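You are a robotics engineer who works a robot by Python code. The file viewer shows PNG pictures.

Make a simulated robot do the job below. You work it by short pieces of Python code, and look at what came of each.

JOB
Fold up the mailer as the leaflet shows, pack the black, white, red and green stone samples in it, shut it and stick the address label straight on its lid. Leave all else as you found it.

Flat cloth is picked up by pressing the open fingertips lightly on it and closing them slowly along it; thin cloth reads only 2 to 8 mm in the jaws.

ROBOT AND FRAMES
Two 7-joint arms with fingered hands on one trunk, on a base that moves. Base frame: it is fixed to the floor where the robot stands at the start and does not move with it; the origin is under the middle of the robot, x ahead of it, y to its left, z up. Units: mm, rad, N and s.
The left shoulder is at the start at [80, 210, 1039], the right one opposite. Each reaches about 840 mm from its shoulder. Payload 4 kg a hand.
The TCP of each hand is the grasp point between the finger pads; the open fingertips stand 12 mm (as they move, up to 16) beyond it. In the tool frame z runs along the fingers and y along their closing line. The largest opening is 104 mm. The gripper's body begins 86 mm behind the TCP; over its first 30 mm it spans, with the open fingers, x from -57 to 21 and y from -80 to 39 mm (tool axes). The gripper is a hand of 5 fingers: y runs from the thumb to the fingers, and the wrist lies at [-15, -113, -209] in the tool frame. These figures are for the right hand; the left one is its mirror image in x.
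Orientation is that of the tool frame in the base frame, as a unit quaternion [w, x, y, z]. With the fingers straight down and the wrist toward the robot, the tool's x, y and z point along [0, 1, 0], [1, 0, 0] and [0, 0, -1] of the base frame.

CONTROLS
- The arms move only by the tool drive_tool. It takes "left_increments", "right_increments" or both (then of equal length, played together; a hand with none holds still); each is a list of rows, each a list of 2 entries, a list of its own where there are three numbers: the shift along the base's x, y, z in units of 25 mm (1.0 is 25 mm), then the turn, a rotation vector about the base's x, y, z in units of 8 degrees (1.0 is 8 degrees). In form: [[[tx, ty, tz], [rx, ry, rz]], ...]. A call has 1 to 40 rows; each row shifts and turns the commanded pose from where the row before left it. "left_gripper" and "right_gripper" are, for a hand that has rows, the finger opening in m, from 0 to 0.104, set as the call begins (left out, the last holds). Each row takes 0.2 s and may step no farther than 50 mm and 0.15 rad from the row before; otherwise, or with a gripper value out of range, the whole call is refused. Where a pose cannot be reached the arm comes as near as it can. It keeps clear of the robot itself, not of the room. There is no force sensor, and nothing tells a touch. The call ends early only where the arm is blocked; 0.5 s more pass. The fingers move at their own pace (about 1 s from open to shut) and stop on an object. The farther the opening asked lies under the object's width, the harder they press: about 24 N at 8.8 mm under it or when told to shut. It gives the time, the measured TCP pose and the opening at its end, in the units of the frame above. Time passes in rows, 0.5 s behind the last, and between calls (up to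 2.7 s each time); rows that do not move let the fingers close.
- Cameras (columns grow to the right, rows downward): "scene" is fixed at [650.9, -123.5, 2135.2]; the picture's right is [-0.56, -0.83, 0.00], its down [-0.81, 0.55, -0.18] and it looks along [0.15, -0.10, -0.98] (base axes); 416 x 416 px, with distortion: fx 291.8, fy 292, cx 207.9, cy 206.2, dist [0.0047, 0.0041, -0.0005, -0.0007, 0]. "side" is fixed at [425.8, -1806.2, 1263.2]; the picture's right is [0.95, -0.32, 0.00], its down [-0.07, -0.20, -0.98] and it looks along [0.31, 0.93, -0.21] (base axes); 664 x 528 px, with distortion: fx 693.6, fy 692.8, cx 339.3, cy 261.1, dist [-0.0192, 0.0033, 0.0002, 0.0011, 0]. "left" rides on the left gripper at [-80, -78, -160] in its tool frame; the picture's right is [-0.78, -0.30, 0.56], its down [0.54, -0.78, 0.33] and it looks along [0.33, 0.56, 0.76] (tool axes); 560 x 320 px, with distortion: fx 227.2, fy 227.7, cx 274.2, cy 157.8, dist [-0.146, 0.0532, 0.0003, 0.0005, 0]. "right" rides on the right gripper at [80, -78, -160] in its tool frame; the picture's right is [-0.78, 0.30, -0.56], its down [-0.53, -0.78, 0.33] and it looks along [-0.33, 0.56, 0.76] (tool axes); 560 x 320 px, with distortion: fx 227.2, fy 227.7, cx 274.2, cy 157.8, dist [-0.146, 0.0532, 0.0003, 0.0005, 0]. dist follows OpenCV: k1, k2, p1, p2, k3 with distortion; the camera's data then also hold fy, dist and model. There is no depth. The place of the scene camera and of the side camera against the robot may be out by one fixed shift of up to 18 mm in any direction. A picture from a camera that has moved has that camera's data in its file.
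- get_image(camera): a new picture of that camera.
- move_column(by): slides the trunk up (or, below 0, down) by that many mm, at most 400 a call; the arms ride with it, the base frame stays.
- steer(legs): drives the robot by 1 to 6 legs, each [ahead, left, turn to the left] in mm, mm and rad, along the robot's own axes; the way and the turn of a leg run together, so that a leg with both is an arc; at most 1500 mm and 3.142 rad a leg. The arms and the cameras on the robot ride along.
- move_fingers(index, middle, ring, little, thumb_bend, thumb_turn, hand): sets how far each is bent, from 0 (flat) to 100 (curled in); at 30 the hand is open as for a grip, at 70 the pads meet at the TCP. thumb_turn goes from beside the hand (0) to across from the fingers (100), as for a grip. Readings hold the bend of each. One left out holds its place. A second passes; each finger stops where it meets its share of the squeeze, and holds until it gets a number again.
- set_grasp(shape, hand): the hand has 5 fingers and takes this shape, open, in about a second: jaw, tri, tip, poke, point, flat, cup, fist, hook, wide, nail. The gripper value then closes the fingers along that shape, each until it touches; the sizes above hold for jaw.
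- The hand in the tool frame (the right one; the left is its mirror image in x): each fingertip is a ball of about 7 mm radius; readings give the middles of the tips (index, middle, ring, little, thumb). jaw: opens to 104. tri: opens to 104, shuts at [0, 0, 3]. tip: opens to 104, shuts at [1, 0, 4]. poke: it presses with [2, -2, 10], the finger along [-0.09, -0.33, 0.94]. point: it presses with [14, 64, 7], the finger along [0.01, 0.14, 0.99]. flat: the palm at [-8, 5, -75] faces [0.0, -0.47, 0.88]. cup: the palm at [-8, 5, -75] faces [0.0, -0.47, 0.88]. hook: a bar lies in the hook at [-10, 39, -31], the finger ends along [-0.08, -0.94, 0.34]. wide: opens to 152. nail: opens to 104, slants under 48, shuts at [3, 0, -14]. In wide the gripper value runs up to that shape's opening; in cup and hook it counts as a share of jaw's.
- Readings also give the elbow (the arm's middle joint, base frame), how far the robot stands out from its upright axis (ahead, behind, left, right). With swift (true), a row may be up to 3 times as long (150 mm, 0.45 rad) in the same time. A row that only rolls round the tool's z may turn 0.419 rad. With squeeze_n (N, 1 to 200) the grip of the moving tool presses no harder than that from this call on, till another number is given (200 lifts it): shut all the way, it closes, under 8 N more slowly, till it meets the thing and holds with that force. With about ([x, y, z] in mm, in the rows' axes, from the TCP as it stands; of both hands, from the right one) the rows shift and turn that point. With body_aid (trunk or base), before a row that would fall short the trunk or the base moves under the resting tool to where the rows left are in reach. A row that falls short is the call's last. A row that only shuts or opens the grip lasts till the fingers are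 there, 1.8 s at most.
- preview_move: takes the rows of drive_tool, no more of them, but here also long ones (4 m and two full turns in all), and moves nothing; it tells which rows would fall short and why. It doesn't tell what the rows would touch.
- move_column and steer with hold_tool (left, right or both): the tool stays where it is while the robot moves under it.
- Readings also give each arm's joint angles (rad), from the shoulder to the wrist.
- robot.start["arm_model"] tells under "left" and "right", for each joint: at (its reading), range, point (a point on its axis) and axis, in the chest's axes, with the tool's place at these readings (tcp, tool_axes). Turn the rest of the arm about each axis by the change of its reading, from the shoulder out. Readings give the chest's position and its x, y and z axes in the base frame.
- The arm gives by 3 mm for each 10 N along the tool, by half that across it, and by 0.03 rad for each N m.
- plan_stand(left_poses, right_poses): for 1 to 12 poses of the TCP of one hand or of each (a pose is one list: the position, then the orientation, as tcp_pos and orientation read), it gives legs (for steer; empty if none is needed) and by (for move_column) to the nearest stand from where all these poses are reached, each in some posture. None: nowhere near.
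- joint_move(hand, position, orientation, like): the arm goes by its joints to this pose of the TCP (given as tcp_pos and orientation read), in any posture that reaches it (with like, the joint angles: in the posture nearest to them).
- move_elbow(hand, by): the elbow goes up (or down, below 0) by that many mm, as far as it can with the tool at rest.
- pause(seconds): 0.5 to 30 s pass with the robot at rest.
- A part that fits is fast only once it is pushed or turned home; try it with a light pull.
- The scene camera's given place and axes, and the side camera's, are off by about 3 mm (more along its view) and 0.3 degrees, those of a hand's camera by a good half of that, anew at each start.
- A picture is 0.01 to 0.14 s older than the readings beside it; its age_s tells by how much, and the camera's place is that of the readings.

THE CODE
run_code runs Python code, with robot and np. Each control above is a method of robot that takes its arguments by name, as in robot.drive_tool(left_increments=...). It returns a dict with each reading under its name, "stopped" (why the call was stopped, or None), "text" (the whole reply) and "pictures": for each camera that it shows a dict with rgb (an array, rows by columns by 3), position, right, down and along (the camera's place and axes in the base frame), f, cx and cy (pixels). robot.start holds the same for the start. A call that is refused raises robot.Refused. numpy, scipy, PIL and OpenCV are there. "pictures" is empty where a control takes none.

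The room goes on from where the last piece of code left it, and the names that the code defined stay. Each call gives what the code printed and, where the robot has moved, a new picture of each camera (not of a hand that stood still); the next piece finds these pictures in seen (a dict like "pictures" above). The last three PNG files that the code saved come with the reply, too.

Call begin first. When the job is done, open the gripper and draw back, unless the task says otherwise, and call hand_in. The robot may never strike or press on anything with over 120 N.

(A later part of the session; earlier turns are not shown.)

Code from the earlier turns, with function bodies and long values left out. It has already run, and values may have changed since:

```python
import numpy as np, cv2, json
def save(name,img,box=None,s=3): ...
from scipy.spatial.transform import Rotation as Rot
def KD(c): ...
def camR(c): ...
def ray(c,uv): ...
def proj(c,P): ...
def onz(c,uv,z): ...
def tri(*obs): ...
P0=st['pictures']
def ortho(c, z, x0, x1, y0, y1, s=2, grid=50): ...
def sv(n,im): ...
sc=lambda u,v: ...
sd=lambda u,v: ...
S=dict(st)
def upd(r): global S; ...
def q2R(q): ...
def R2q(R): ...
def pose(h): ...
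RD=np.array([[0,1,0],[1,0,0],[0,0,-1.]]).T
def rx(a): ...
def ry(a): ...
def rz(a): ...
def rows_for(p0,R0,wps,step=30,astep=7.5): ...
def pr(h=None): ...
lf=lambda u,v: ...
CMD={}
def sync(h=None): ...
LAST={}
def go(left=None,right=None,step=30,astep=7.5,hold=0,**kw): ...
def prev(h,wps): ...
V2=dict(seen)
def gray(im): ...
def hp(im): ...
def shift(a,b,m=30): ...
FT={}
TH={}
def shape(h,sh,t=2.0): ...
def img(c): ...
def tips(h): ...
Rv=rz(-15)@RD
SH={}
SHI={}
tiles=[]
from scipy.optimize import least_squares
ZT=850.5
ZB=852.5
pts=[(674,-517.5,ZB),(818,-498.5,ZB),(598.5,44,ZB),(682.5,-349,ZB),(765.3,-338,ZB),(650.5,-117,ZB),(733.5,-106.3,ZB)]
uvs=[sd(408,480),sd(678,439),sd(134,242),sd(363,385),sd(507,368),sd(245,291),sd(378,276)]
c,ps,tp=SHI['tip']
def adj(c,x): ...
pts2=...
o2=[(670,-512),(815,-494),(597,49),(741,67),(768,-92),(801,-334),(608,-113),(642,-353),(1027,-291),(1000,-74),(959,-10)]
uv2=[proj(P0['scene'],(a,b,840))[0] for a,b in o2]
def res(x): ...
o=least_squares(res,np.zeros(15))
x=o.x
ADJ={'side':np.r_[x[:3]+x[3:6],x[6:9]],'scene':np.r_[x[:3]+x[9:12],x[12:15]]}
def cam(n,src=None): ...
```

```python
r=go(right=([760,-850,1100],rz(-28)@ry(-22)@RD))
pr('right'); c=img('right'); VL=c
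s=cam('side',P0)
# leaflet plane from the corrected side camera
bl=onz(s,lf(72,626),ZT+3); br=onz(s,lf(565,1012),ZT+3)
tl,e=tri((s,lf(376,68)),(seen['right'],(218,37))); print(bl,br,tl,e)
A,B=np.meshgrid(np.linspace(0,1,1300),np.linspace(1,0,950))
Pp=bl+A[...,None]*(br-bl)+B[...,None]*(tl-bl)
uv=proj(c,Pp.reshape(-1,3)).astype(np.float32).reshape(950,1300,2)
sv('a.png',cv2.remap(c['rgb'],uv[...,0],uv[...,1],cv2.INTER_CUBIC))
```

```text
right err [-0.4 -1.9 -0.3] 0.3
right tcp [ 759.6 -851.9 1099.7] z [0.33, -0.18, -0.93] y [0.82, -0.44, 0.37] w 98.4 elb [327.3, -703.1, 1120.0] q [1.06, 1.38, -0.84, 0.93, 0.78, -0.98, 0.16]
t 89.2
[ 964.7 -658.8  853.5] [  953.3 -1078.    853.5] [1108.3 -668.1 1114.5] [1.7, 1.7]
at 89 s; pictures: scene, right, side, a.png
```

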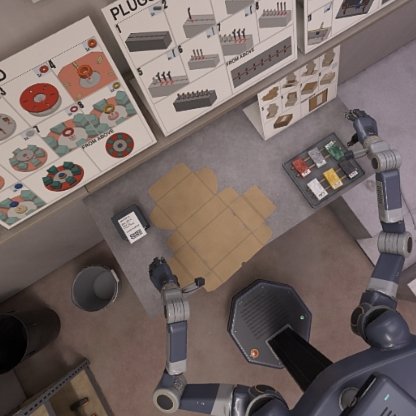

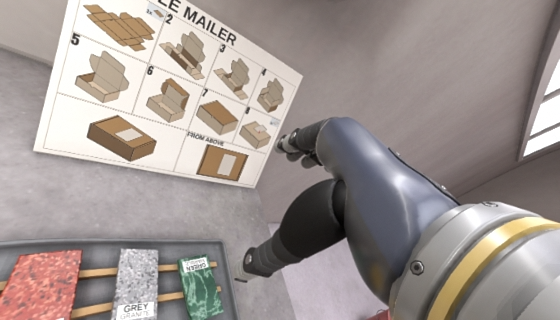

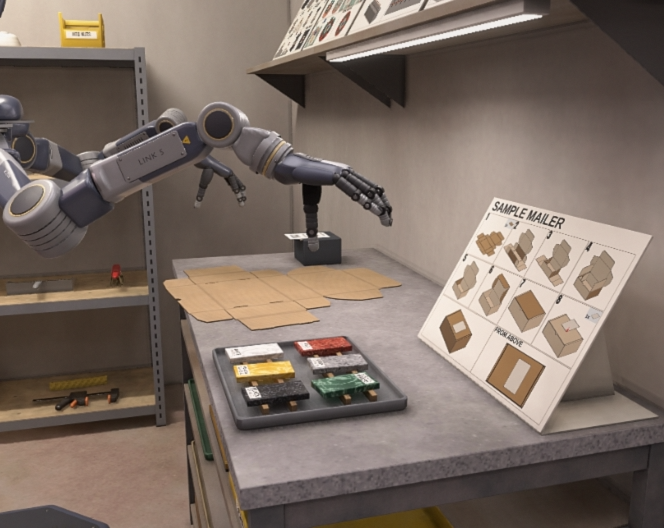

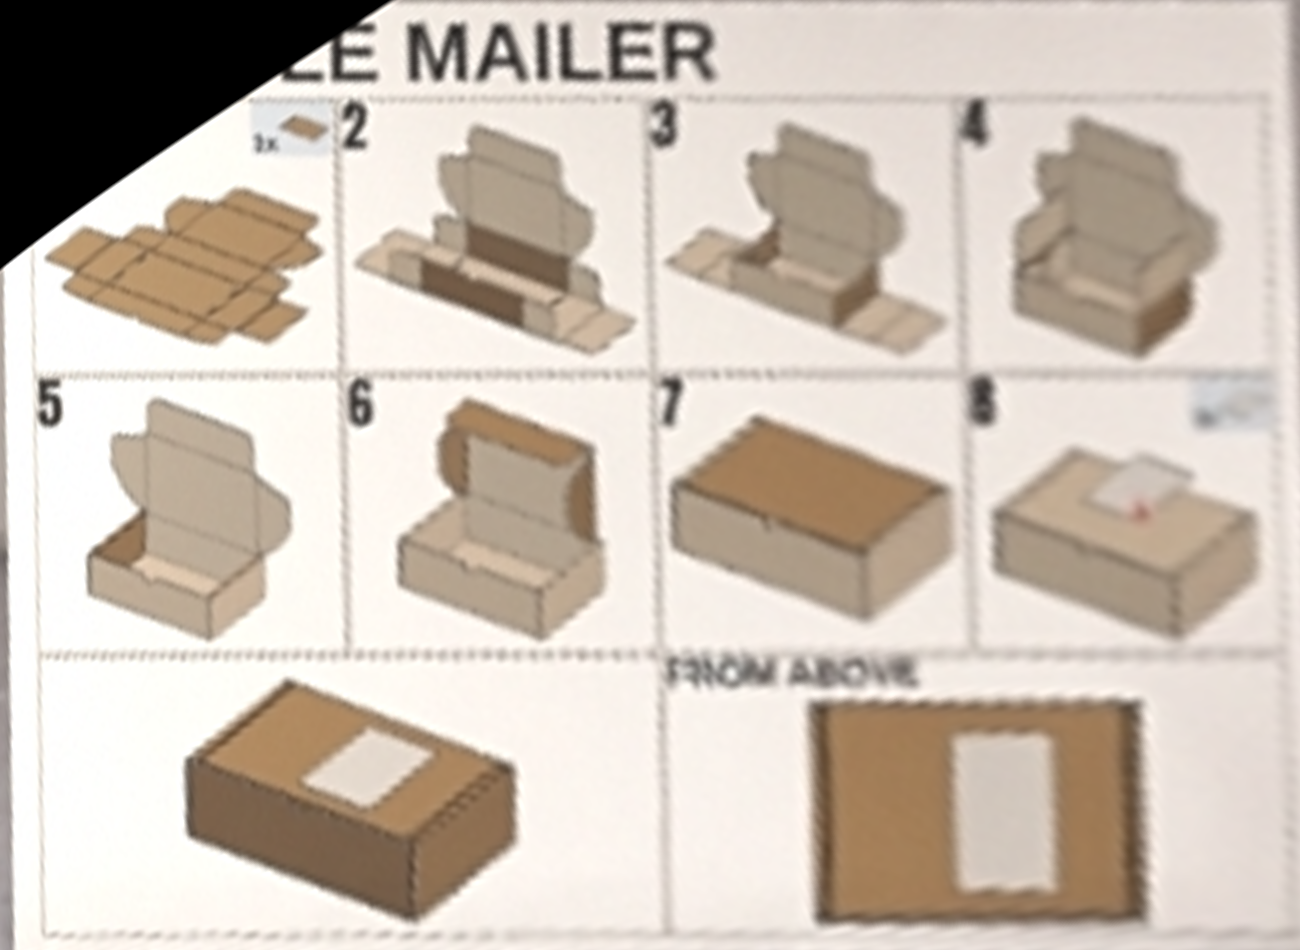

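```python
src='''
def T(R=np.eye(3),p=(0,0,0)):
    M=np.eye(4); M[:3,:3]=R; M[:3,3]=p; return M
def ap(M,P): return np.array(P,float)@M[:3,:3].T+M[:3,3]
# every panel: own x runs away from its hinge, own y along the hinge, +z is the inside face
HB,WB=80.,123.
EAR=[(0,1),(70,1),(73,4),(73,58),(52,72),(0,75)]
WING=[(0,1),(14,4),(30,13),(45,30),(58,49),(67,66),(67,122),(0,145)]
def rect(l,w): return [(0,-w),(l,-w),(l,w),(0,w)]
PAN={'base':(None,None,None,[(-HB,-WB),(HB,-WB),(HB,WB),(-HB,WB)]),
 'F':('base',(-HB,0),180,rect(77,121)),'B':('base',(HB,0),0,rect(77,121)),
 'FL':('F',(0,-121),-90,[(d,h) for d,h in EAR]),'FR':('F',(0,121),90,[(d,-h) for d,h in EAR]),
 'BL':('B',(0,121),90,[(d,-h) for d,h in EAR]),'BR':('B',(0,-121),-90,[(d,h) for d,h in EAR]),
 'L':('base',(0,WB),90,rect(78,80)),'R':('base',(0,-WB),-90,rect(78,80)),
 'L2':('L',(78,0),0,rect(6,75)),'R2':('R',(78,0),0,rect(6,75)),
 'L3':('L2',(6,0),0,rect(76,73.5)),'R3':('R2',(6,0),0,rect(76,73.5)),
 'D':('B',(77,0),0,rect(153.5,112)),
 'WL':('D',(0,112),90,[(d,-h) for d,h in WING]),'WR':('D',(0,-112),-90,[(d,h) for d,h in WING]),
 'K':('D',(153.5,0),0,[(0,-108),(60,-108),(69,-104),(72,-95),(72,95),(69,104),(60,108),(0,108)])}
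def frames(m):
    F={'base':T(rz(m['h'])@ry(m.get('pitch',0))@rx(m.get('roll',0)),(m['x'],m['y'],m.get('z',ZT+1)))}
    for k,(par,o,a,poly) in PAN.items():
        if par: F[k]=F[par]@T(rz(a)@ry(-m.get(k,0)),(o[0],o[1],0))
    return F
def PW(m,k,x,y,z=0): return ap(frames(m)[k],(x,y,z))
def MW(u,v,z,m=None):
    m=m or M; return np.array([m['x'],m['y'],ZT])+rz(m['h'])@np.array([u,v,z],float)
def WM(P,m=None):
    m=m or M; return (np.array(P,float)-np.array([m['x'],m['y'],ZT]))@rz(m['h'])
def outlines(m):
    F=frames(m); return {k:ap(F[k],[(x,y,0) for x,y in PAN[k][3]]) for k in PAN}
def overlay(c,m,box=None,s=3,hands=False,draw=True,only=None):
    im=c['rgb']; 
    if box is None: box=(0,0,im.shape[1],im.shape[0])
    x0,y0,x1,y1=box
    im=cv2.resize(im[y0:y1,x0:x1],None,fx=s,fy=s,interpolation=cv2.INTER_CUBIC)
    f=lambda P:(proj(c,P)-[x0,y0]+.5)*s-.5
    if draw:
      for k,P in outlines(m).items():
        if only and k not in only: continue
        for a,b in zip(P,np.roll(P,-1,0)):
            n=max(2,int(np.linalg.norm(b-a)/4)); Q=a+np.linspace(0,1,n)[:,None]*(b-a)
            d=(Q-c['position'])@camR(c).T; ok=(d[:,2]>5)&(np.hypot(d[:,0],d[:,1])<1.9*d[:,2])
            for q in f(Q)[ok]:
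                if 0<=q[0]<im.shape[1]-1 and 0<=q[1]<im.shape[0]-1: im[int(round(q[1])),int(round(q[0]))]=(0,40,255); im[int(q[1])+1,int(q[0])]=(0,40,255)
    if hands:
        for h in ('left','right'):
            for q in f(tips(h)): 
                if abs(q).max()<5000: cv2.circle(im,(int(q[0]),int(q[1])),2,(255,0,0),-1)
    return im
# ---- hand model (right hand, tool frame)
MCP=np.array([[4,31,-74],[-11,34,-76],[-27,31,-78],[-42,25,-80.]])
def cap(a,b,r,n=None):
    a=np.array(a,float);b=np.array(b,float); n=n or max(2,int(np.linalg.norm(b-a)/(0.8*r))+1)
    return [np.r_[a+(b-a)*t,r] for t in np.linspace(0,1,n)]
def handmodel(ft):
    ft=np.array(ft,float); sp=[];nm=[]
    def add(l,n): sp.extend(l); nm.extend([n]*len(l))
    for i in range(4):
        m=MCP[i]; t=ft[i]; d=np.linalg.norm((t-m)[1:]); L=(46,29,21) if i<3 else (36,26,20)
        best=None
        for q in np.linspace(0,1.75,36):
            e=L[0]+L[1]*np.exp(1j*q)+L[2]*np.exp(1j*1.8*q)
            if best is None or abs(abs(e)-d)<best[0]: best=(abs(abs(e)-d),q,e)
        _,q,e=best; w=((t-m)[1]+1j*(t-m)[2])/e
        J=[L[0]*w,(L[0]+L[1]*np.exp(1j*q))*w]
        p1=m+[0.5*(t-m)[0],J[0].real,J[0].imag]; p2=m+[0.8*(t-m)[0],J[1].real,J[1].imag]
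        n=['index','middle','ring','little'][i]
        add(cap(m,p1,9),n+'_p'); add(cap(p1,p2,8),n+'_m'); add(cap(p2,t,7),n)
    b=np.array([5,-32,-92.]); t=ft[4]; d=np.linalg.norm(t-b); off=np.sqrt(max(0,50**2-(d/2)**2))
    u=(t-b)/d; n=np.array([0.2,-1,0.3]); n-=u*(n@u); n/=np.linalg.norm(n); k=(b+t)/2+n*off*0.7
    add(cap(b,k,12),'thumb_p'); add(cap(k,t,8),'thumb')
    for x in (-42,-25,-8,8): add(cap((x,25,-80),(x*0.7-5,-45,-116),15),'palm')
    add(cap((-15,-62,-140),(-15,-85,-170),38),'flange'); add([np.array([-15,-113,-209,52.])],'wrist')
    add([np.array([84,-84,-168,24.])],'cam'); add(cap((20,-80,-162),(80,-84,-168),9),'cam')
    return np.array(sp),nm
def handw(h,p,R,ft):
    sp,nm=handmodel(ft); P=sp[:,:3].copy()
    if h=='left': P[:,0]*=-1
    return p+P@R.T,sp[:,3],nm
def mir(h,v):
    v=np.array(v,float).copy()
    if h=='left': v[...,0]*=-1
    return v
def polydist(P2,poly):
    poly=np.array(poly,float); a=poly; b=np.roll(poly,-1,0); e=b-a
    w=P2[:,None]-a[None]; t=np.clip((w*e).sum(2)/(e*e).sum(1),0,1); d=np.linalg.norm(w-t[...,None]*e,axis=2).min(1)
    cr=e[None,:,0]*w[...,1]-e[None,:,1]*w[...,0]; ins=(cr>=0).all(1)|(cr<=0).all(1)
    return np.where(ins,0,d)
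def edge_x(y): return 577.5+0.028*(y+30)
def clear(h,p,R,ft,m,thr=6,skip=()):
    P,r,nm=handw(h,p,R,ft); F=frames(m); out={}
    ds={}
    for k in PAN:
        if k in skip: continue
        Q=(P-F[k][:3,3])@F[k][:3,:3]; ds[k]=np.hypot(polydist(Q[:,:2],PAN[k][3]),Q[:,2])-r-1
    dx=np.maximum(edge_x(P[:,1])-P[:,0],0); dz=P[:,2]-ZT
    ds['table']=np.where(dx>0,np.hypot(dx,np.maximum(dz,0)),dz)-r
    ds['disp']=np.linalg.norm(np.maximum(np.abs(P-[975,62,890])-[72,62,42],0),axis=1)-r
    for k,d in ds.items():
        for i in np.where(d<thr)[0]:
            key=k+':'+nm[i]; out[key]=round(float(min(out.get(key,99),d[i])),1)
    return out
def hh(pl,Rl,fl,pr_,Rr,fr):
    A,ra,na=handw('left',pl,Rl,fl); B,rb,nb=handw('right',pr_,Rr,fr)
    D=np.linalg.norm(A[:,None]-B[None],axis=2)-ra[:,None]-rb[None]; i,j=np.unravel_index(D.argmin(),D.shape)
    return round(float(D[i,j]),1),na[i],nb[j]
# ---- arm model
AM=robot.start['arm_model']
def fk(h,q,full=False):
    a=AM[h]; R=np.eye(3); t=np.zeros(3); pts=[];axs=[]
    for i in range(7):
        ax=np.array(a['axis'][i]); ax=ax/np.linalg.norm(ax); p=np.array(a['point'][i])
        pts.append(R@p+t); axs.append(R@ax)
        Ri=Rot.from_rotvec(ax*(q[i]-a['at'][i])).as_matrix(); t=R@(p-Ri@p)+t; R=R@Ri
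    p=R@np.array(a['tcp'])+t; Rt=R@np.array(a['tool_axes']).T
    return (p,Rt,np.array(pts),np.array(axs)) if full else (p,Rt)
def ik(h,p,R,q0=None,chest=None,it=60,cen=0.15):
    C=np.array(chest if chest is not None else S['chest position']); A=np.array(S['chest axes']).T
    p=A.T@(np.array(p)-C); R=A.T@R
    q=np.array(q0 if q0 is not None else S[h+'_joint angles'],float); rg=np.array(AM[h]['range']); mid=rg.mean(1); half=(rg[:,1]-rg[:,0])/2
    for k in range(it):
        pp,RR,pts,axs=fk(h,q,True)
        e=np.r_[(p-pp)/300,Rot.from_matrix(R@RR.T).as_rotvec()]
        J=np.r_[np.cross(axs,pp-pts).T/300,axs.T]; Jp=J.T@np.linalg.inv(J@J.T+1e-3*np.eye(6))
        g=-((q-mid)/half)**5*cen*(k<it-8)
        dq=Jp@e+(np.eye(7)-Jp@J)@g; dq*=min(1,0.3/(abs(dq).max()+1e-9)); q=np.clip(q+dq,rg[:,0],rg[:,1])
    pp,RR,pts,axs=fk(h,q,True)
    err=np.linalg.norm(p-pp)+300*np.linalg.norm(Rot.from_matrix(R@RR.T).as_rotvec())
    return q,round(float(err),1),round(float(np.minimum(q-rg[:,0],rg[:,1]-q).min()),2),C+A@pts[3]
def OR(yaw=0,pitch=0,roll=0):
    """yaw: heading of the fingers (0 = +x); pitch>0 lifts the fingers toward the horizontal; roll about the heading"""
    return rz(yaw)@rx(roll)@ry(-pitch)@RD
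def at(h,P,R,tip): return (np.array(P,float)-R@mir(h,tip),R)
def ftips(h): return mir(h,S[h+'_fingertips'])
'''
open('lib1.py','w').write(src); exec(src)
M=dict(x=707.9,y=-227.6,h=7.6)
r=go(right=([690,-480,1060],OR(0)))
shape('right','tip',1.5)
upd(robot.move_fingers(index=0,hand='right')); upd(robot.pause(seconds=1.5)); print(S['right_bend'],S['right_fingertips'])
pr()
print(ik('right',*pose('right')), fk('right',S['right_joint angles'])[0]@np.array(S['chest axes'])+S['chest position'])
sv('a.png',np.hstack([overlay(V2['left'],M,(260,0,560,320),2.5),overlay(V2['right'],M,(0,0,300,320),2.5)]))
```

```text
right err [ 0.2 -1.5 -0.4] 0.3
[0.0, 93.0, 95.0, 96.0, 30.0, 97.0] [[11.8, 96.3, -23.8], [-9.1, -3.8, -47.0], [-25.7, -8.0, -55.9], [-36.2, -7.6, -61.5], [0.4, -60.4, 2.1]]
left tcp [ 699.    19.3 1030.2] z [0.0, 0.0, -1.0] y [1.0, -0.0, 0.0] w 103.9 elb [377.2, 212.1, 1109.7] q [0.85, 1.34, -1.12, 1.6, 0.96, -1.47, 0.57]
right tcp [ 689.9 -481.6 1060. ] z [-0.0, -0.0, -1.0] y [1.0, -0.0, -0.0] w 143.1 elb [384.4, -664.6, 1108.9] q [0.82, 1.34, -1.0, 1.61, 0.95, -1.6, 0.54]
t 98.3
(array([ 0.9,  1.5, -1.2,  1.6,  1.1, -1.4,  0.6]), 0.0, 0.59, array([ 370.8, -687.4, 1163.7])) [ 685.2 -482.7 1062.4]
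at 98 s; pictures: scene, right, side, a.png
```

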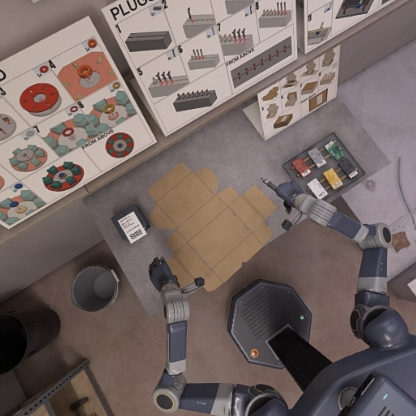

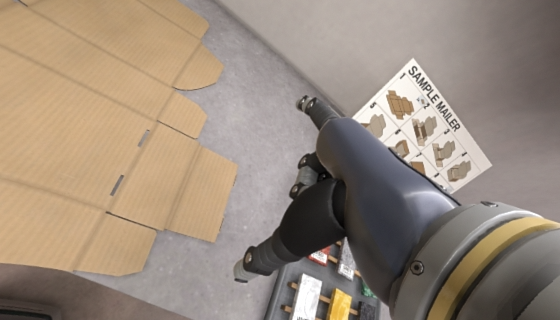

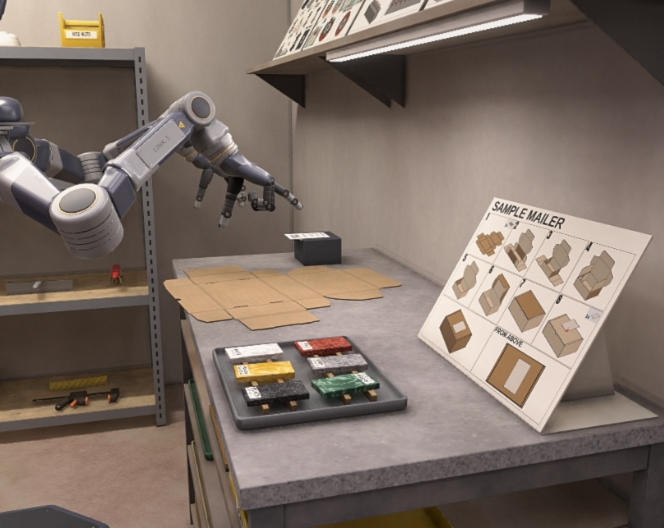

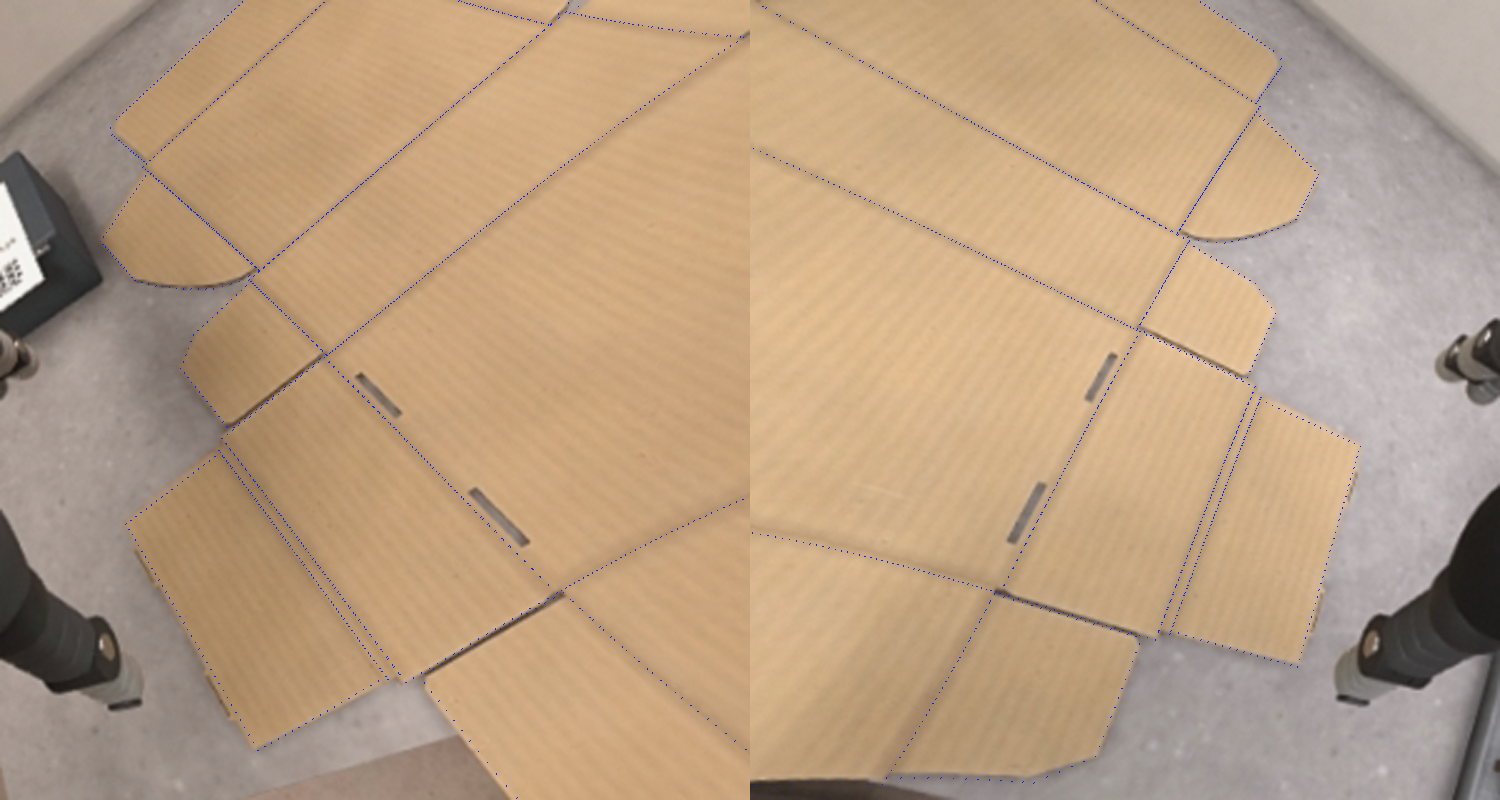

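```python
upd(robot.set_grasp(shape='flat',hand='left'))
shape('right','tri',2.0)
print(S['right_fingertips'],S['left_fingertips'])
Rh=OR(75,1.4)
ph=MW(35,-35,2+7+3)
print(ik('right',ph,Rh))
print(prev('right',[(ph+[0,0,100],Rh),(ph,Rh)]))
Rf=OR(0,36); MT=np.array([-10.9,105.5,-19.4])
def wallpt(m,k,ang,x,y,off):
    mm=dict(m); mm[k]=ang; return PW(mm,k,x,y,off)
for a in (-5,30,60,90,120):
    p,R=at('left',wallpt(M,'F',a,62,-85,-8),Rf,MT); mm=dict(M,F=a)
    print(a,p,ik('left',p,R),clear('left',p,R,SH['flat'],mm),hh(p,R,SH['flat'],ph,Rh,SH['tri']))
go(right=[(ph+[0,0,100],Rh),(ph+[0,0,12],Rh)],right_gripper=0.104)
pr('right')
for i in range(8):
    go(right=(CMD['right'][0]-[0,0,2],Rh))
    print(CMD['right'][0][2].round(1),pose('right')[0]-CMD['right'][0],tips('right')[[0,1,4],2]-7,np.array(S['right_fingertips'])[[0,1,4]].ravel())
```

```text
[[9.5, 58.6, 3.1], [-9.1, 58.9, 4.0], [-25.7, -8.0, -55.9], [-36.2, -7.6, -61.5], [0.4, -60.4, 2.1]] [[-11.4, 92.9, -20.4], [11.6, 106.8, -19.3], [34.1, 96.7, -24.4], [55.1, 72.8, -32.7], [-43.1, 55.3, -46.4]]
(array([ 0.2,  1.2, -1. ,  0.7,  1.4, -1.2, -1. ]), 0.0, 0.68, array([ 461.1, -507.8, 1054.3]))
every row is in reach
right fingertips at the last pose, as now bent (base frame): [[752.0, -199.0, 861.0], [770.0, -204.0, 860.0], [767.0, -274.0, 918.0], [778.0, -277.0, 924.0], [730.0, -317.0, 860.0]]
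-5 [ 482.9 -172.9  760.4] (array([ 0.8,  0.6, -2.6,  1.7, -0.9, -1.6,  2. ]), 8.7, 0.0, array([327. , 122. , 955.5])) {'F:index_m': 4.9, 'F:index': -4.2, 'F:middle_m': -4.3, 'F:middle': -7.8, 'F:ring_m': -0.1, 'F:ring': -6.0, 'FL:ring': 5.3} (187.4, 'middle', 'index')
30 [ 486.2 -172.5  797.9] (array([ 0.8,  0.7, -2.6,  1.9, -0.9, -1.6,  1.9]), 0.0, 0.01, array([323.7, 132.5, 960.4])) {'F:middle_m': 0.6, 'F:middle': -0.3, 'F:ring_m': 3.4, 'F:ring': 1.5} (183.5, 'middle', 'index')
60 [ 505.8 -169.8  823.5] (array([ 0.9,  0.7, -2.5,  1.9, -0.9, -1.6,  1.8]), 0.0, 0.09, array([316.1, 142.4, 963.3])) {'F:middle': 0.0} (164.4, 'middle', 'palm')
90 [ 535.5 -165.9  835.8] (array([ 0.9,  0.7, -2.4,  1.9, -0.8, -1.4,  1.7]), 0.0, 0.19, array([303.9, 148.4, 961.7])) {'F:middle': 0.0} (137.2, 'middle', 'index_p')
120 [ 567.3 -161.6  831.5] (array([ 1. ,  0.6, -2.3,  1.9, -0.8, -1.3,  1.6]), 0.0, 0.29, array([289.8, 146.7, 954.5])) {'F:middle': -0.0, 'F:ring': 5.0} (108.0, 'middle', 'index_p')
right err [-2.2 -0.4  0.7] 0.3
right tcp [ 745.  -258.1  875.2] z [0.0, 0.02, -1.0] y [0.26, 0.97, 0.02] w 103.8 elb [462.5, -514.8, 1060.2] q [0.22, 1.16, -1.04, 0.77, 1.45, -1.2, -0.98]
t 105.5
right err [-1.6 -1.3  0.4] 0.2
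872.5 [-1.6 -1.3  0.4] [864.1 863.2 862.5] [  9.5  58.6   3.1  -9.1  58.9   4.    0.4 -60.4   2.1]
right err [-1.6 -0.8  0.2] 0.2
870.5 [-1.6 -0.8  0.2] [861.9 861.  860.3] [  9.5  58.6   3.1  -9.1  58.9   4.    0.4 -60.4   2.1]
right err [-1.  -1.7  1. ] 0.2
868.5 [-1.  -1.7  1. ] [860.7 859.8 859.1] [  9.5  58.6   3.1  -9.1  58.9   4.    0.4 -60.4   2.1]
866.5 [-0.1 -1.3  0.1] [857.8 856.9 856.2] [  9.5  58.6   3.1  -9.1  58.9   4.    0.4 -60.4   2.1]
right err [-2.1 -1.2  2. ] 0.2
864.5 [-2.1 -1.2  2. ] [857.7 856.8 856.1] [  9.5  58.6   3.1  -9.1  58.9   4.    0.4 -60.4   2.1]
right err [-2.  -1.6  0.9] 0.1
862.5 [-2.  -1.6  0.9] [854.6 853.7 853. ] [  9.5  58.6   3.1  -7.4  58.8   4.    0.4 -60.4   2.1]
right err [-1.9 -1.2  2.5] 0.1
860.5 [-1.9 -1.2  2.5] [854.4 853.6 853.5] [  9.5  58.6   3.1  -7.4  58.8   4.   -0.1 -59.6   0.9]
right err [-0.3 -1.6  4.1] 0.3
858.5 [-0.3 -1.6  4.1] [854.2 853.5 853. ] [  9.5  58.6   3.1  -9.2  58.7   3.8  -0.1 -59.6   0.9]
at 111 s; pictures: scene, right, left, side
```

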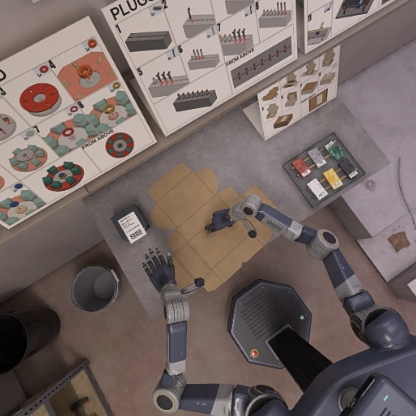

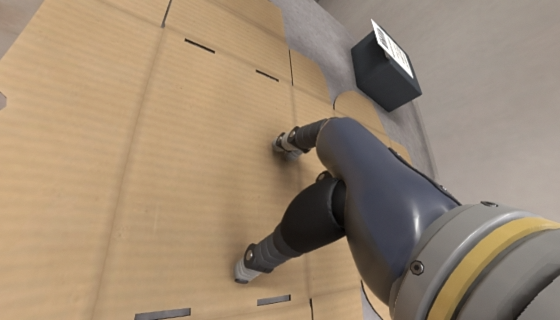

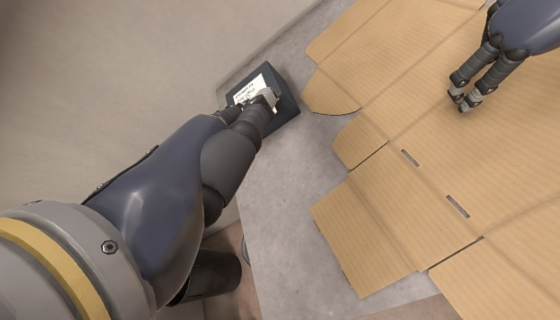

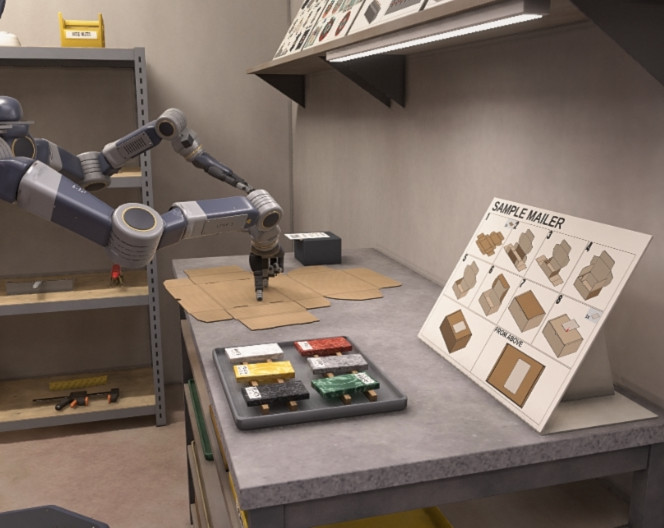

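```python
ZT=851.0; ZB=853.0
def bestik(h,p,R,chest=None,n=6):
    out=[]; rng=np.random.default_rng(0); q0=np.array(S[h+'_joint angles'])
    for i in range(n):
        q,e,mg,el=ik(h,p,R,q0+(rng.normal(size=7)*0.9 if i else 0),chest,it=50)
        if e<2: out.append((mg,np.round(q,1).tolist(),el.round().tolist()))
    return sorted(out,reverse=True)[:2]
for yaw in (10,-15,-35):
  for pit in (15,30):
    R=OR(yaw,pit); p,R=at('left',wallpt(M,'F',-12,62,-85,-8),R,MT)
    print(yaw,pit,[ (dz,ik('left',p,R,chest=np.array(S['chest position'])+[dx,0,dz])[1:3]) for dx,dz in ((0,0),(0,-100),(-80,0),(-80,-100))])
```

```text
10 15 [(0, (0.0, 0.32)), (-100, (0.0, 0.21)), (0, (0.0, 0.61)), (-100, (0.0, 0.3))]
10 30 [(0, (0.0, 0.19)), (-100, (0.0, 0.22)), (0, (0.0, 0.47)), (-100, (0.0, 0.56))]
-15 15 [(0, (0.0, 0.02)), (-100, (0.0, 0.18)), (0, (0.0, 0.34)), (-100, (0.0, 0.38))]
-15 30 [(0, (131.6, 0.0)), (-100, (23.9, 0.0)), (0, (0.0, 0.14)), (-100, (0.0, 0.29))]
-35 15 [(0, (0.0, 0.1)), (-100, (0.0, 0.23)), (0, (0.0, 0.45)), (-100, (0.0, 0.47))]
-35 30 [(0, (50.9, 0.0)), (-100, (0.0, 0.09)), (0, (0.0, 0.28)), (-100, (0.0, 0.35))]
at 111 s; pictures: none, as the robot has not moved
```

```python
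def chk(h,wps,m=None,thr=5,other=True,skip=(),ft=None):
    q=np.array(S[h+'_joint angles']); o='left' if h=='right' else 'right'
    ft=ftips(h) if ft is None else ft
    for i,w in enumerate(wps):
        q,e,mg,el=ik(h,w[0],w[1],q,it=30)
        mm=(m[i] if isinstance(m,list) else m) or M
        d=hh(w[0],w[1],ft,*CMD[o],ftips(o)) if h=='left' else hh(*CMD[o],ftips(o),w[0],w[1],ft)
        print(i,np.round(w[0]),'ik',e,mg,'elb',np.round(el),'hh',d,clear(h,w[0],w[1],ft,mm,thr,skip))
Rf=OR(10,28)
w=[at('left',MW(-205,85,60),Rf,MT),at('left',MW(-200,85,-19),Rf,MT),at('left',MW(-143,85,-19),Rf,MT)]
chk('left',w); print(prev('left',w))
go(left=w,step=25); pr('left'); print(tips('left'))
w=[at('left',wallpt(M,'F',a,x,-85,-8),Rf,MT) for a,x in ((0,63),(10,61),(20,58),(32,56),(45,55))]
go(left=w,step=6); pr('left')
def views(m=None,draw=True,sb=(150,180,430,370),cb=(120,130,310,320),hands=False):
    m=m or M
    a=overlay(cam('side',{'side':img('side')}),m,sb,4,hands,draw); b=overlay(cam('scene',{'scene':img('scene')}),m,cb,4,hands,draw)
    H=max(a.shape[0],b.shape[0]); pad=lambda i:np.pad(i,((0,H-i.shape[0]),(0,0),(0,0)))
    sv('a.png',np.hstack([pad(a),pad(b)]))
views(dict(M,F=45))
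```

```text
0 [ 413. -196.  844.] ik 1.8 0.0 elb [293.  69. 917.] hh (200.6, 'index_m', 'cam') {}
1 [ 418. -195.  765.] ik 0.0 0.09 elb [310.  70. 925.] hh (241.1, 'index_m', 'cam') {}
2 [ 474. -188.  765.] ik 0.0 0.2 elb [305.  90. 930.] hh (188.2, 'middle', 'index') {'F:index_m': 0.2, 'F:index': 1.2, 'F:middle_m': -1.4, 'F:middle': -0.4, 'F:ring_m': 0.1, 'F:ring': 1.1}
every row is in reach
left fingertips at the last pose, as now bent (base frame): [[547.0, -186.0, 827.0], [557.0, -162.0, 832.0], [542.0, -143.0, 832.0], [513.0, -125.0, 832.0], [509.0, -222.0, 833.0]]
left tcp [ 474.1 -188.4  764.6] z [0.46, 0.08, -0.89] y [0.87, 0.16, 0.46] w 0.0 elb [309.1, 89.0, 931.8] q [0.7, 0.5, -2.36, 1.75, -0.74, -1.73, 1.85]
t 116.1
[[ 548.9 -185.2  827.2]
 [ 556.3 -161.8  831.3]
 [ 541.2 -141.6  831.1]
 [ 513.8 -124.7  831.6]
 [ 509.  -222.7  832.3]]
left tcp [ 492.3 -185.8  817.7] z [0.45, 0.07, -0.89] y [0.87, 0.16, 0.46] w 0.0 elb [312.4, 94.4, 937.6] q [0.69, 0.53, -2.24, 1.91, -0.71, -1.76, 1.68]
t 119.1
at 119 s; pictures: scene, right, left, side, a.png
```

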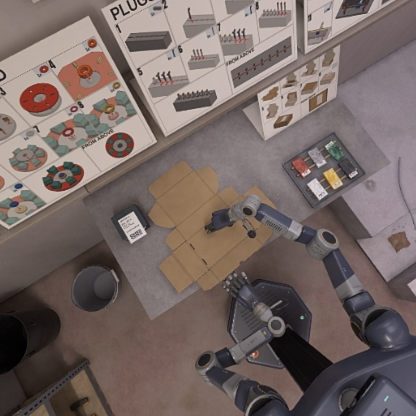

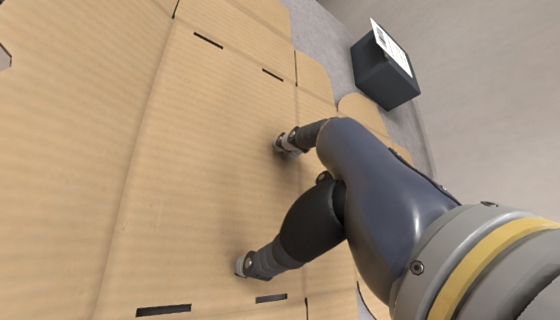

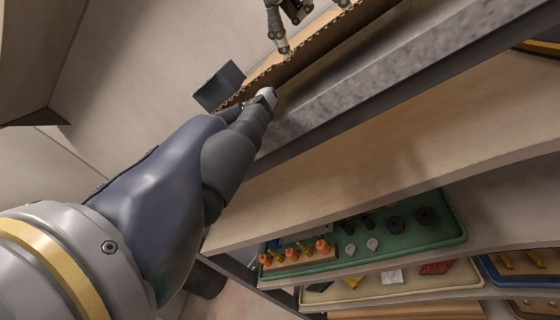

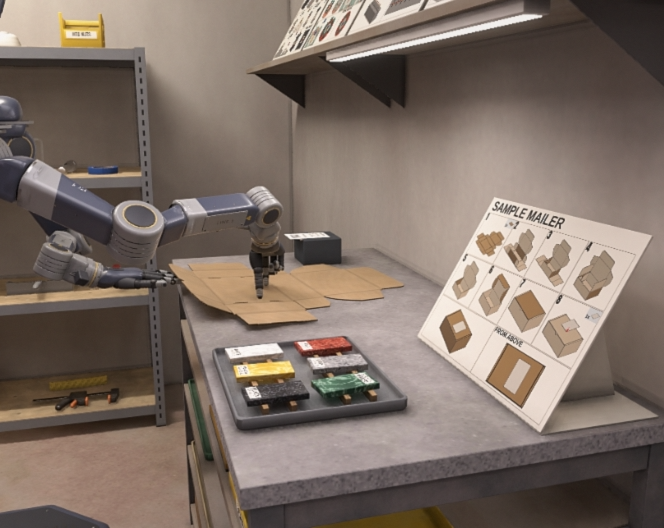

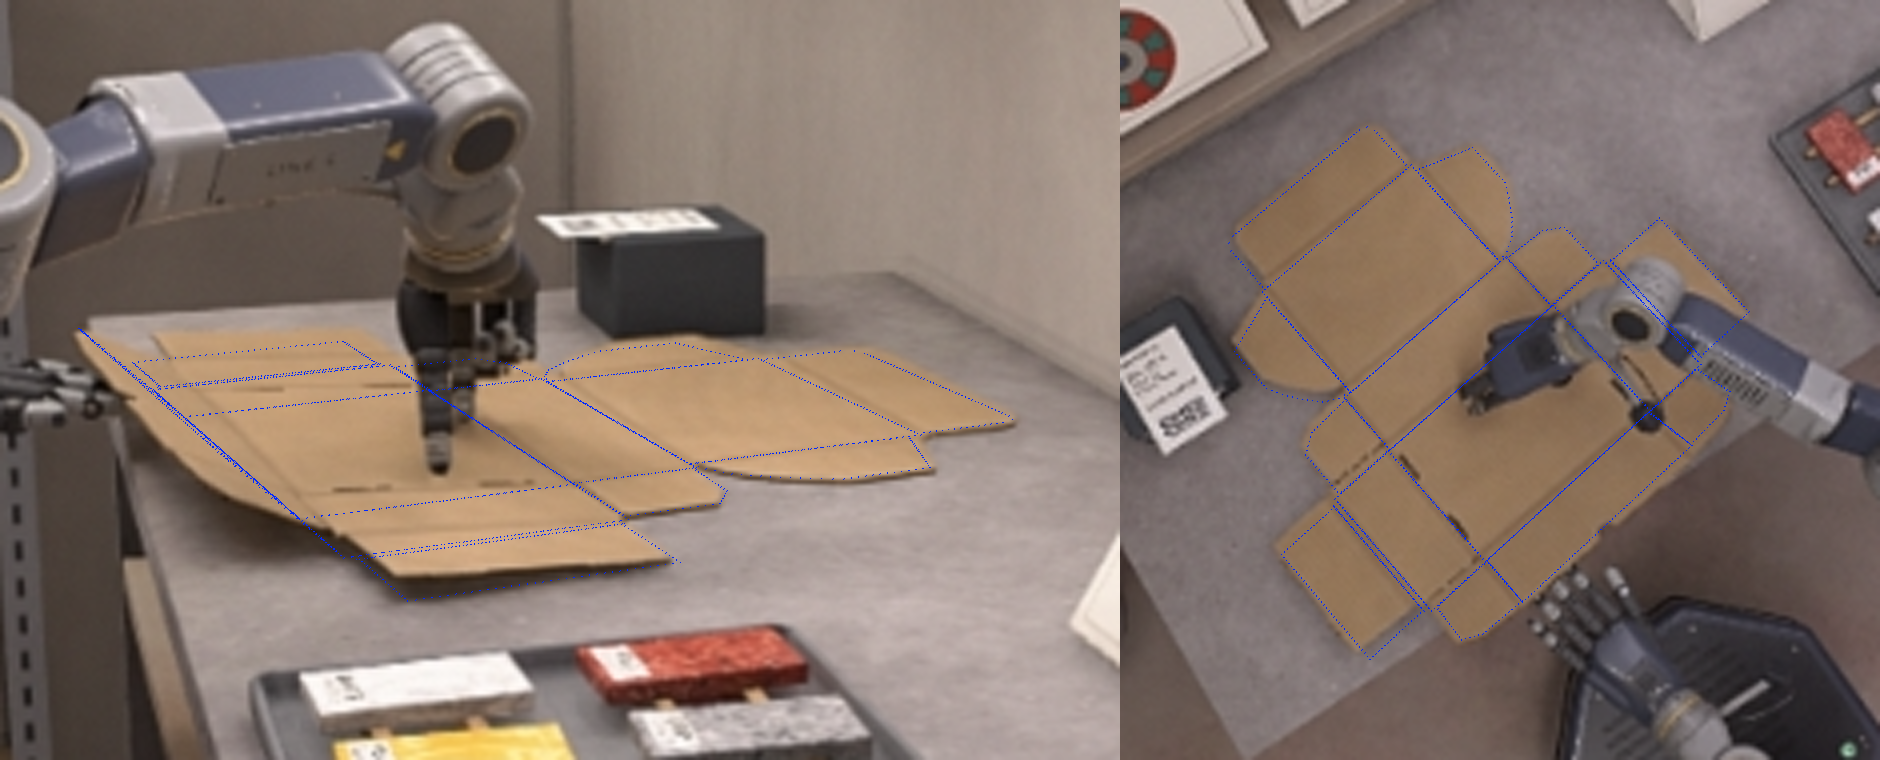

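```python
upd(robot.pause(seconds=0.5)); print(pose('right')[0]-CMD['right'][0],S['right_fingertips'],WM(tips('right')))
w=[at('left',wallpt(M,'F',a,x,-85,-8),Rf,MT) for a,x in ((30,57),(15,60),(0,63))]+[at('left',MW(-143,85,-19),Rf,MT)]
go(left=w,step=8)
print(pose('right')[0]-CMD['right'][0],S['right_fingertips'],WM(tips('right')))
go(right=(CMD['right'][0]+[0,0,25],Rh))
views(M)
```

```text
[-1.6 -0.5  8.3] [[9.5, 58.6, 3.1], [-8.6, 58.1, 3.6], [-25.7, -8.0, -55.9], [-36.2, -7.6, -61.5], [-0.4, -57.3, 1.2]] [[ 46.8  22.5  13.5]
 [ 63.4  15.2  13.1]
 [ 53.5 -53.1  71.7]
 [ 63.4 -56.8  77.3]
 [ 12.  -88.5  13.8]]
left err [ 1.3  0.7 -1.5] 0.2
[-0.6 -0.6  3.5] [[9.5, 58.6, 3.1], [-8.8, 59.9, 3.9], [-25.7, -8.0, -55.9], [-36.2, -7.6, -61.5], [1.0, -57.1, 1.1]] [[ 47.8  22.3   9.2]
 [ 65.2  16.6   8.5]
 [ 54.3 -53.8  66.8]
 [ 64.1 -57.5  72.5]
 [ 11.7 -88.    8.6]]
right err [-2.3  1.  -0.2] 0.3
at 127 s; pictures: scene, right, left, side, a.png
```

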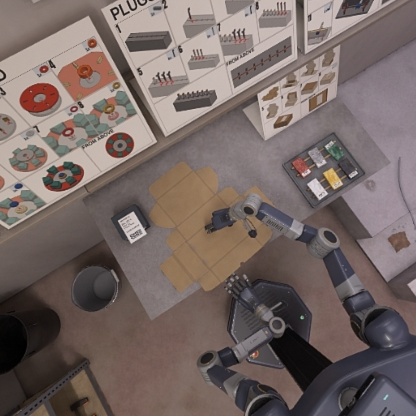

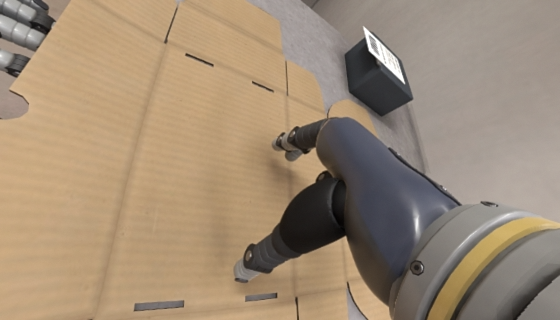

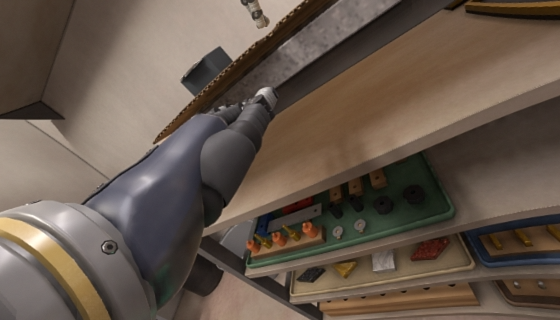

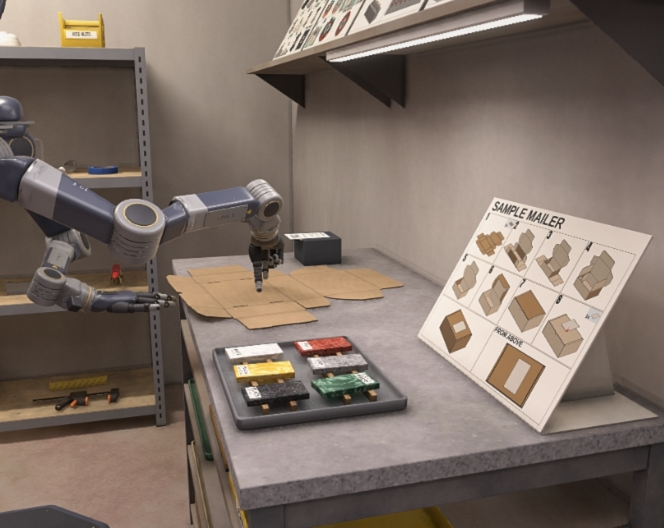

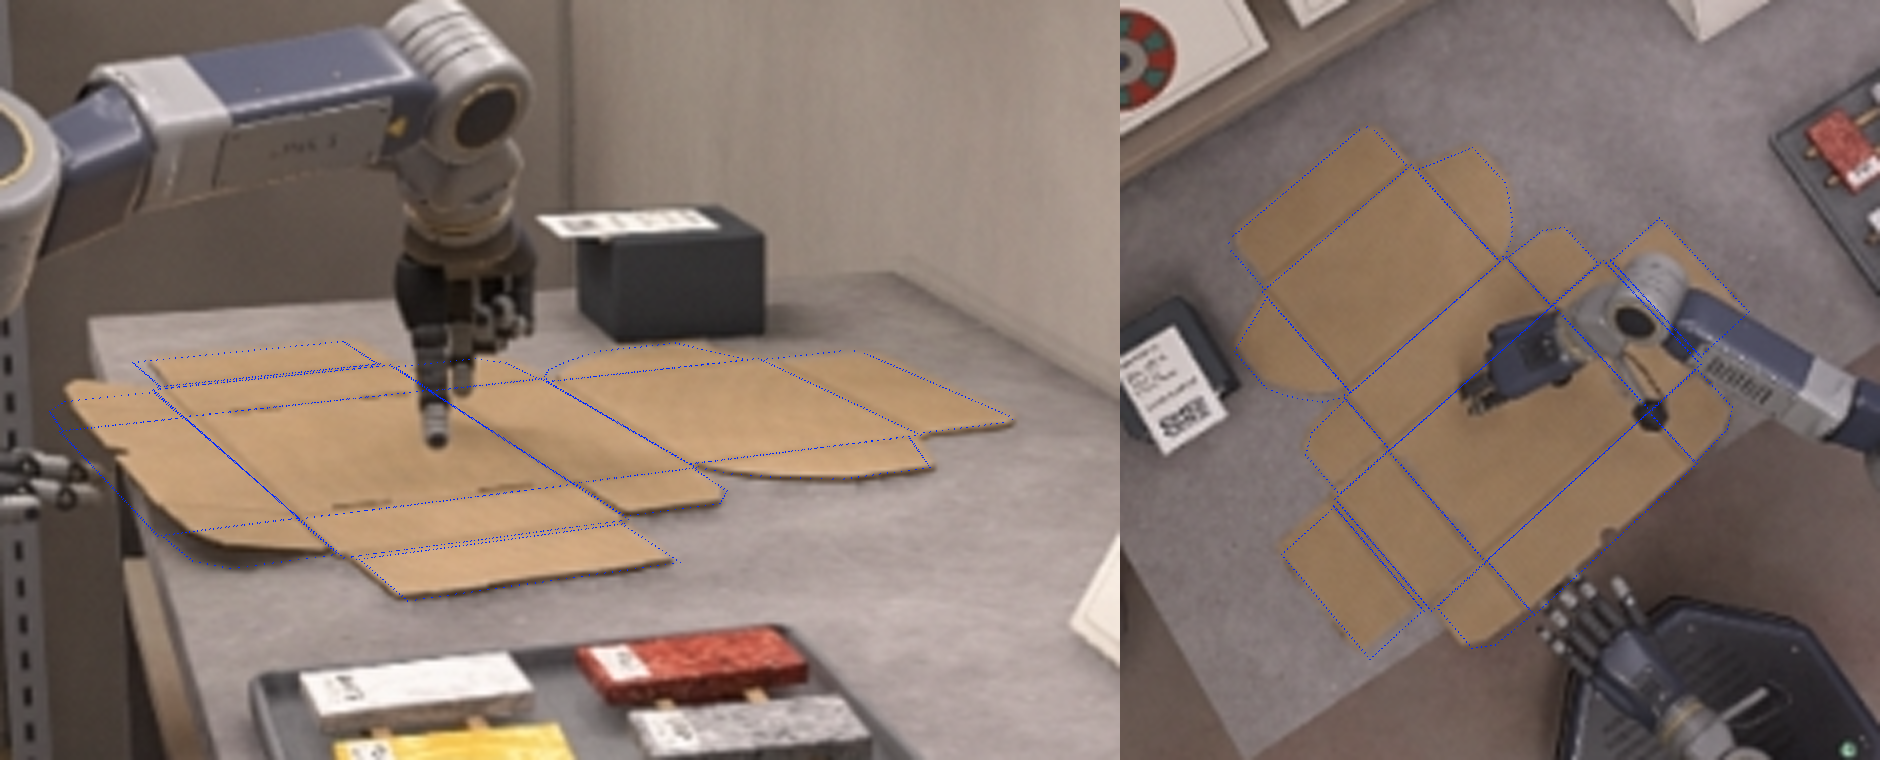

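```python
M.update(x=706.3,y=-227.6,F=12)
Rh=OR(92,1.4,12)
TRI=ftips('right')
def press_pose(h,P,R,over=3.0):
    # lowest fingertip ends `over` mm under the card's top; P gives the TCP's x,y
    ft=np.array(S[h+'_fingertips']); low=(ft@R.T)[:,2].min()
    return (np.array([P[0],P[1],ZB+7-low-over]),R)
ph,_=press_pose('right',MW(-48,-15,0),Rh,2.5)
chk('right',[(ph+[0,0,25],Rh),(ph,Rh)],dict(M,F=95),8)
go(right=[(ph+[0,0,25],Rh),(ph+[0,0,6],Rh)],step=20); go(right=(ph,Rh)); print(WM(tips('right'))[[0,1,4]])
A=((0,63),(12,61),(25,59),(40,57),(55,56),(70,56),(80,56),(90,56))
w=[at('left',wallpt(M,'F',a,x,-70,-8),Rf,MT) for a,x in A]
chk('left',w[-2:],[dict(M,F=a) for a,x in A[-2:]])
go(left=w,step=6)
print(pose('right')[0]-CMD['right'][0],WM(tips('right'))[[0,1,4]],WM(tips('left')))
views(dict(M,F=90))
```

```text
0 [ 661. -249.  887.] ik 0.0 0.51 elb [ 462. -514. 1060.] hh (97.7, 'middle', 'index') {}
1 [ 661. -249.  862.] ik 0.0 0.55 elb [ 459. -511. 1052.] hh (88.1, 'middle', 'index') {'base:index': 1.9, 'base:middle': -2.5, 'base:thumb': -2.4, 'table:index': 3.9, 'table:middle': -0.5, 'table:thumb': -0.4}
right err [-1.1 -1.4 -0.8] 0.2
right err [-0.9 -1.6  4.2] 0.7
[[-52.9  42.9  15.7]
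 [-35.1  42.   11.4]
 [-56.4 -74.9  11.1]]
0 [ 519. -196.  839.] ik 0.0 0.39 elb [273.  75. 915.] hh (44.5, 'middle', 'index_m') {'F:middle': -0.7}
1 [ 529. -195.  841.] ik 0.0 0.45 elb [263.  71. 911.] hh (36.5, 'middle', 'index_m') {'F:middle': -0.5}
left err [ 1.   1.7 -2.1] 0.3
[ 0.8 -0.6  4.3] [[-50.9  43.6  16. ]
 [-33.1  42.7  11.7]
 [-54.  -74.4  11.9]] [[ -96.8   48.9   50.7]
 [ -84.6   71.2   61. ]
 [ -97.7   94.3   54.8]
 [-122.5  114.9   55.3]
 [-140.8   18.5   56.2]]
at 134 s; pictures: scene, right, left, side, a.png
```

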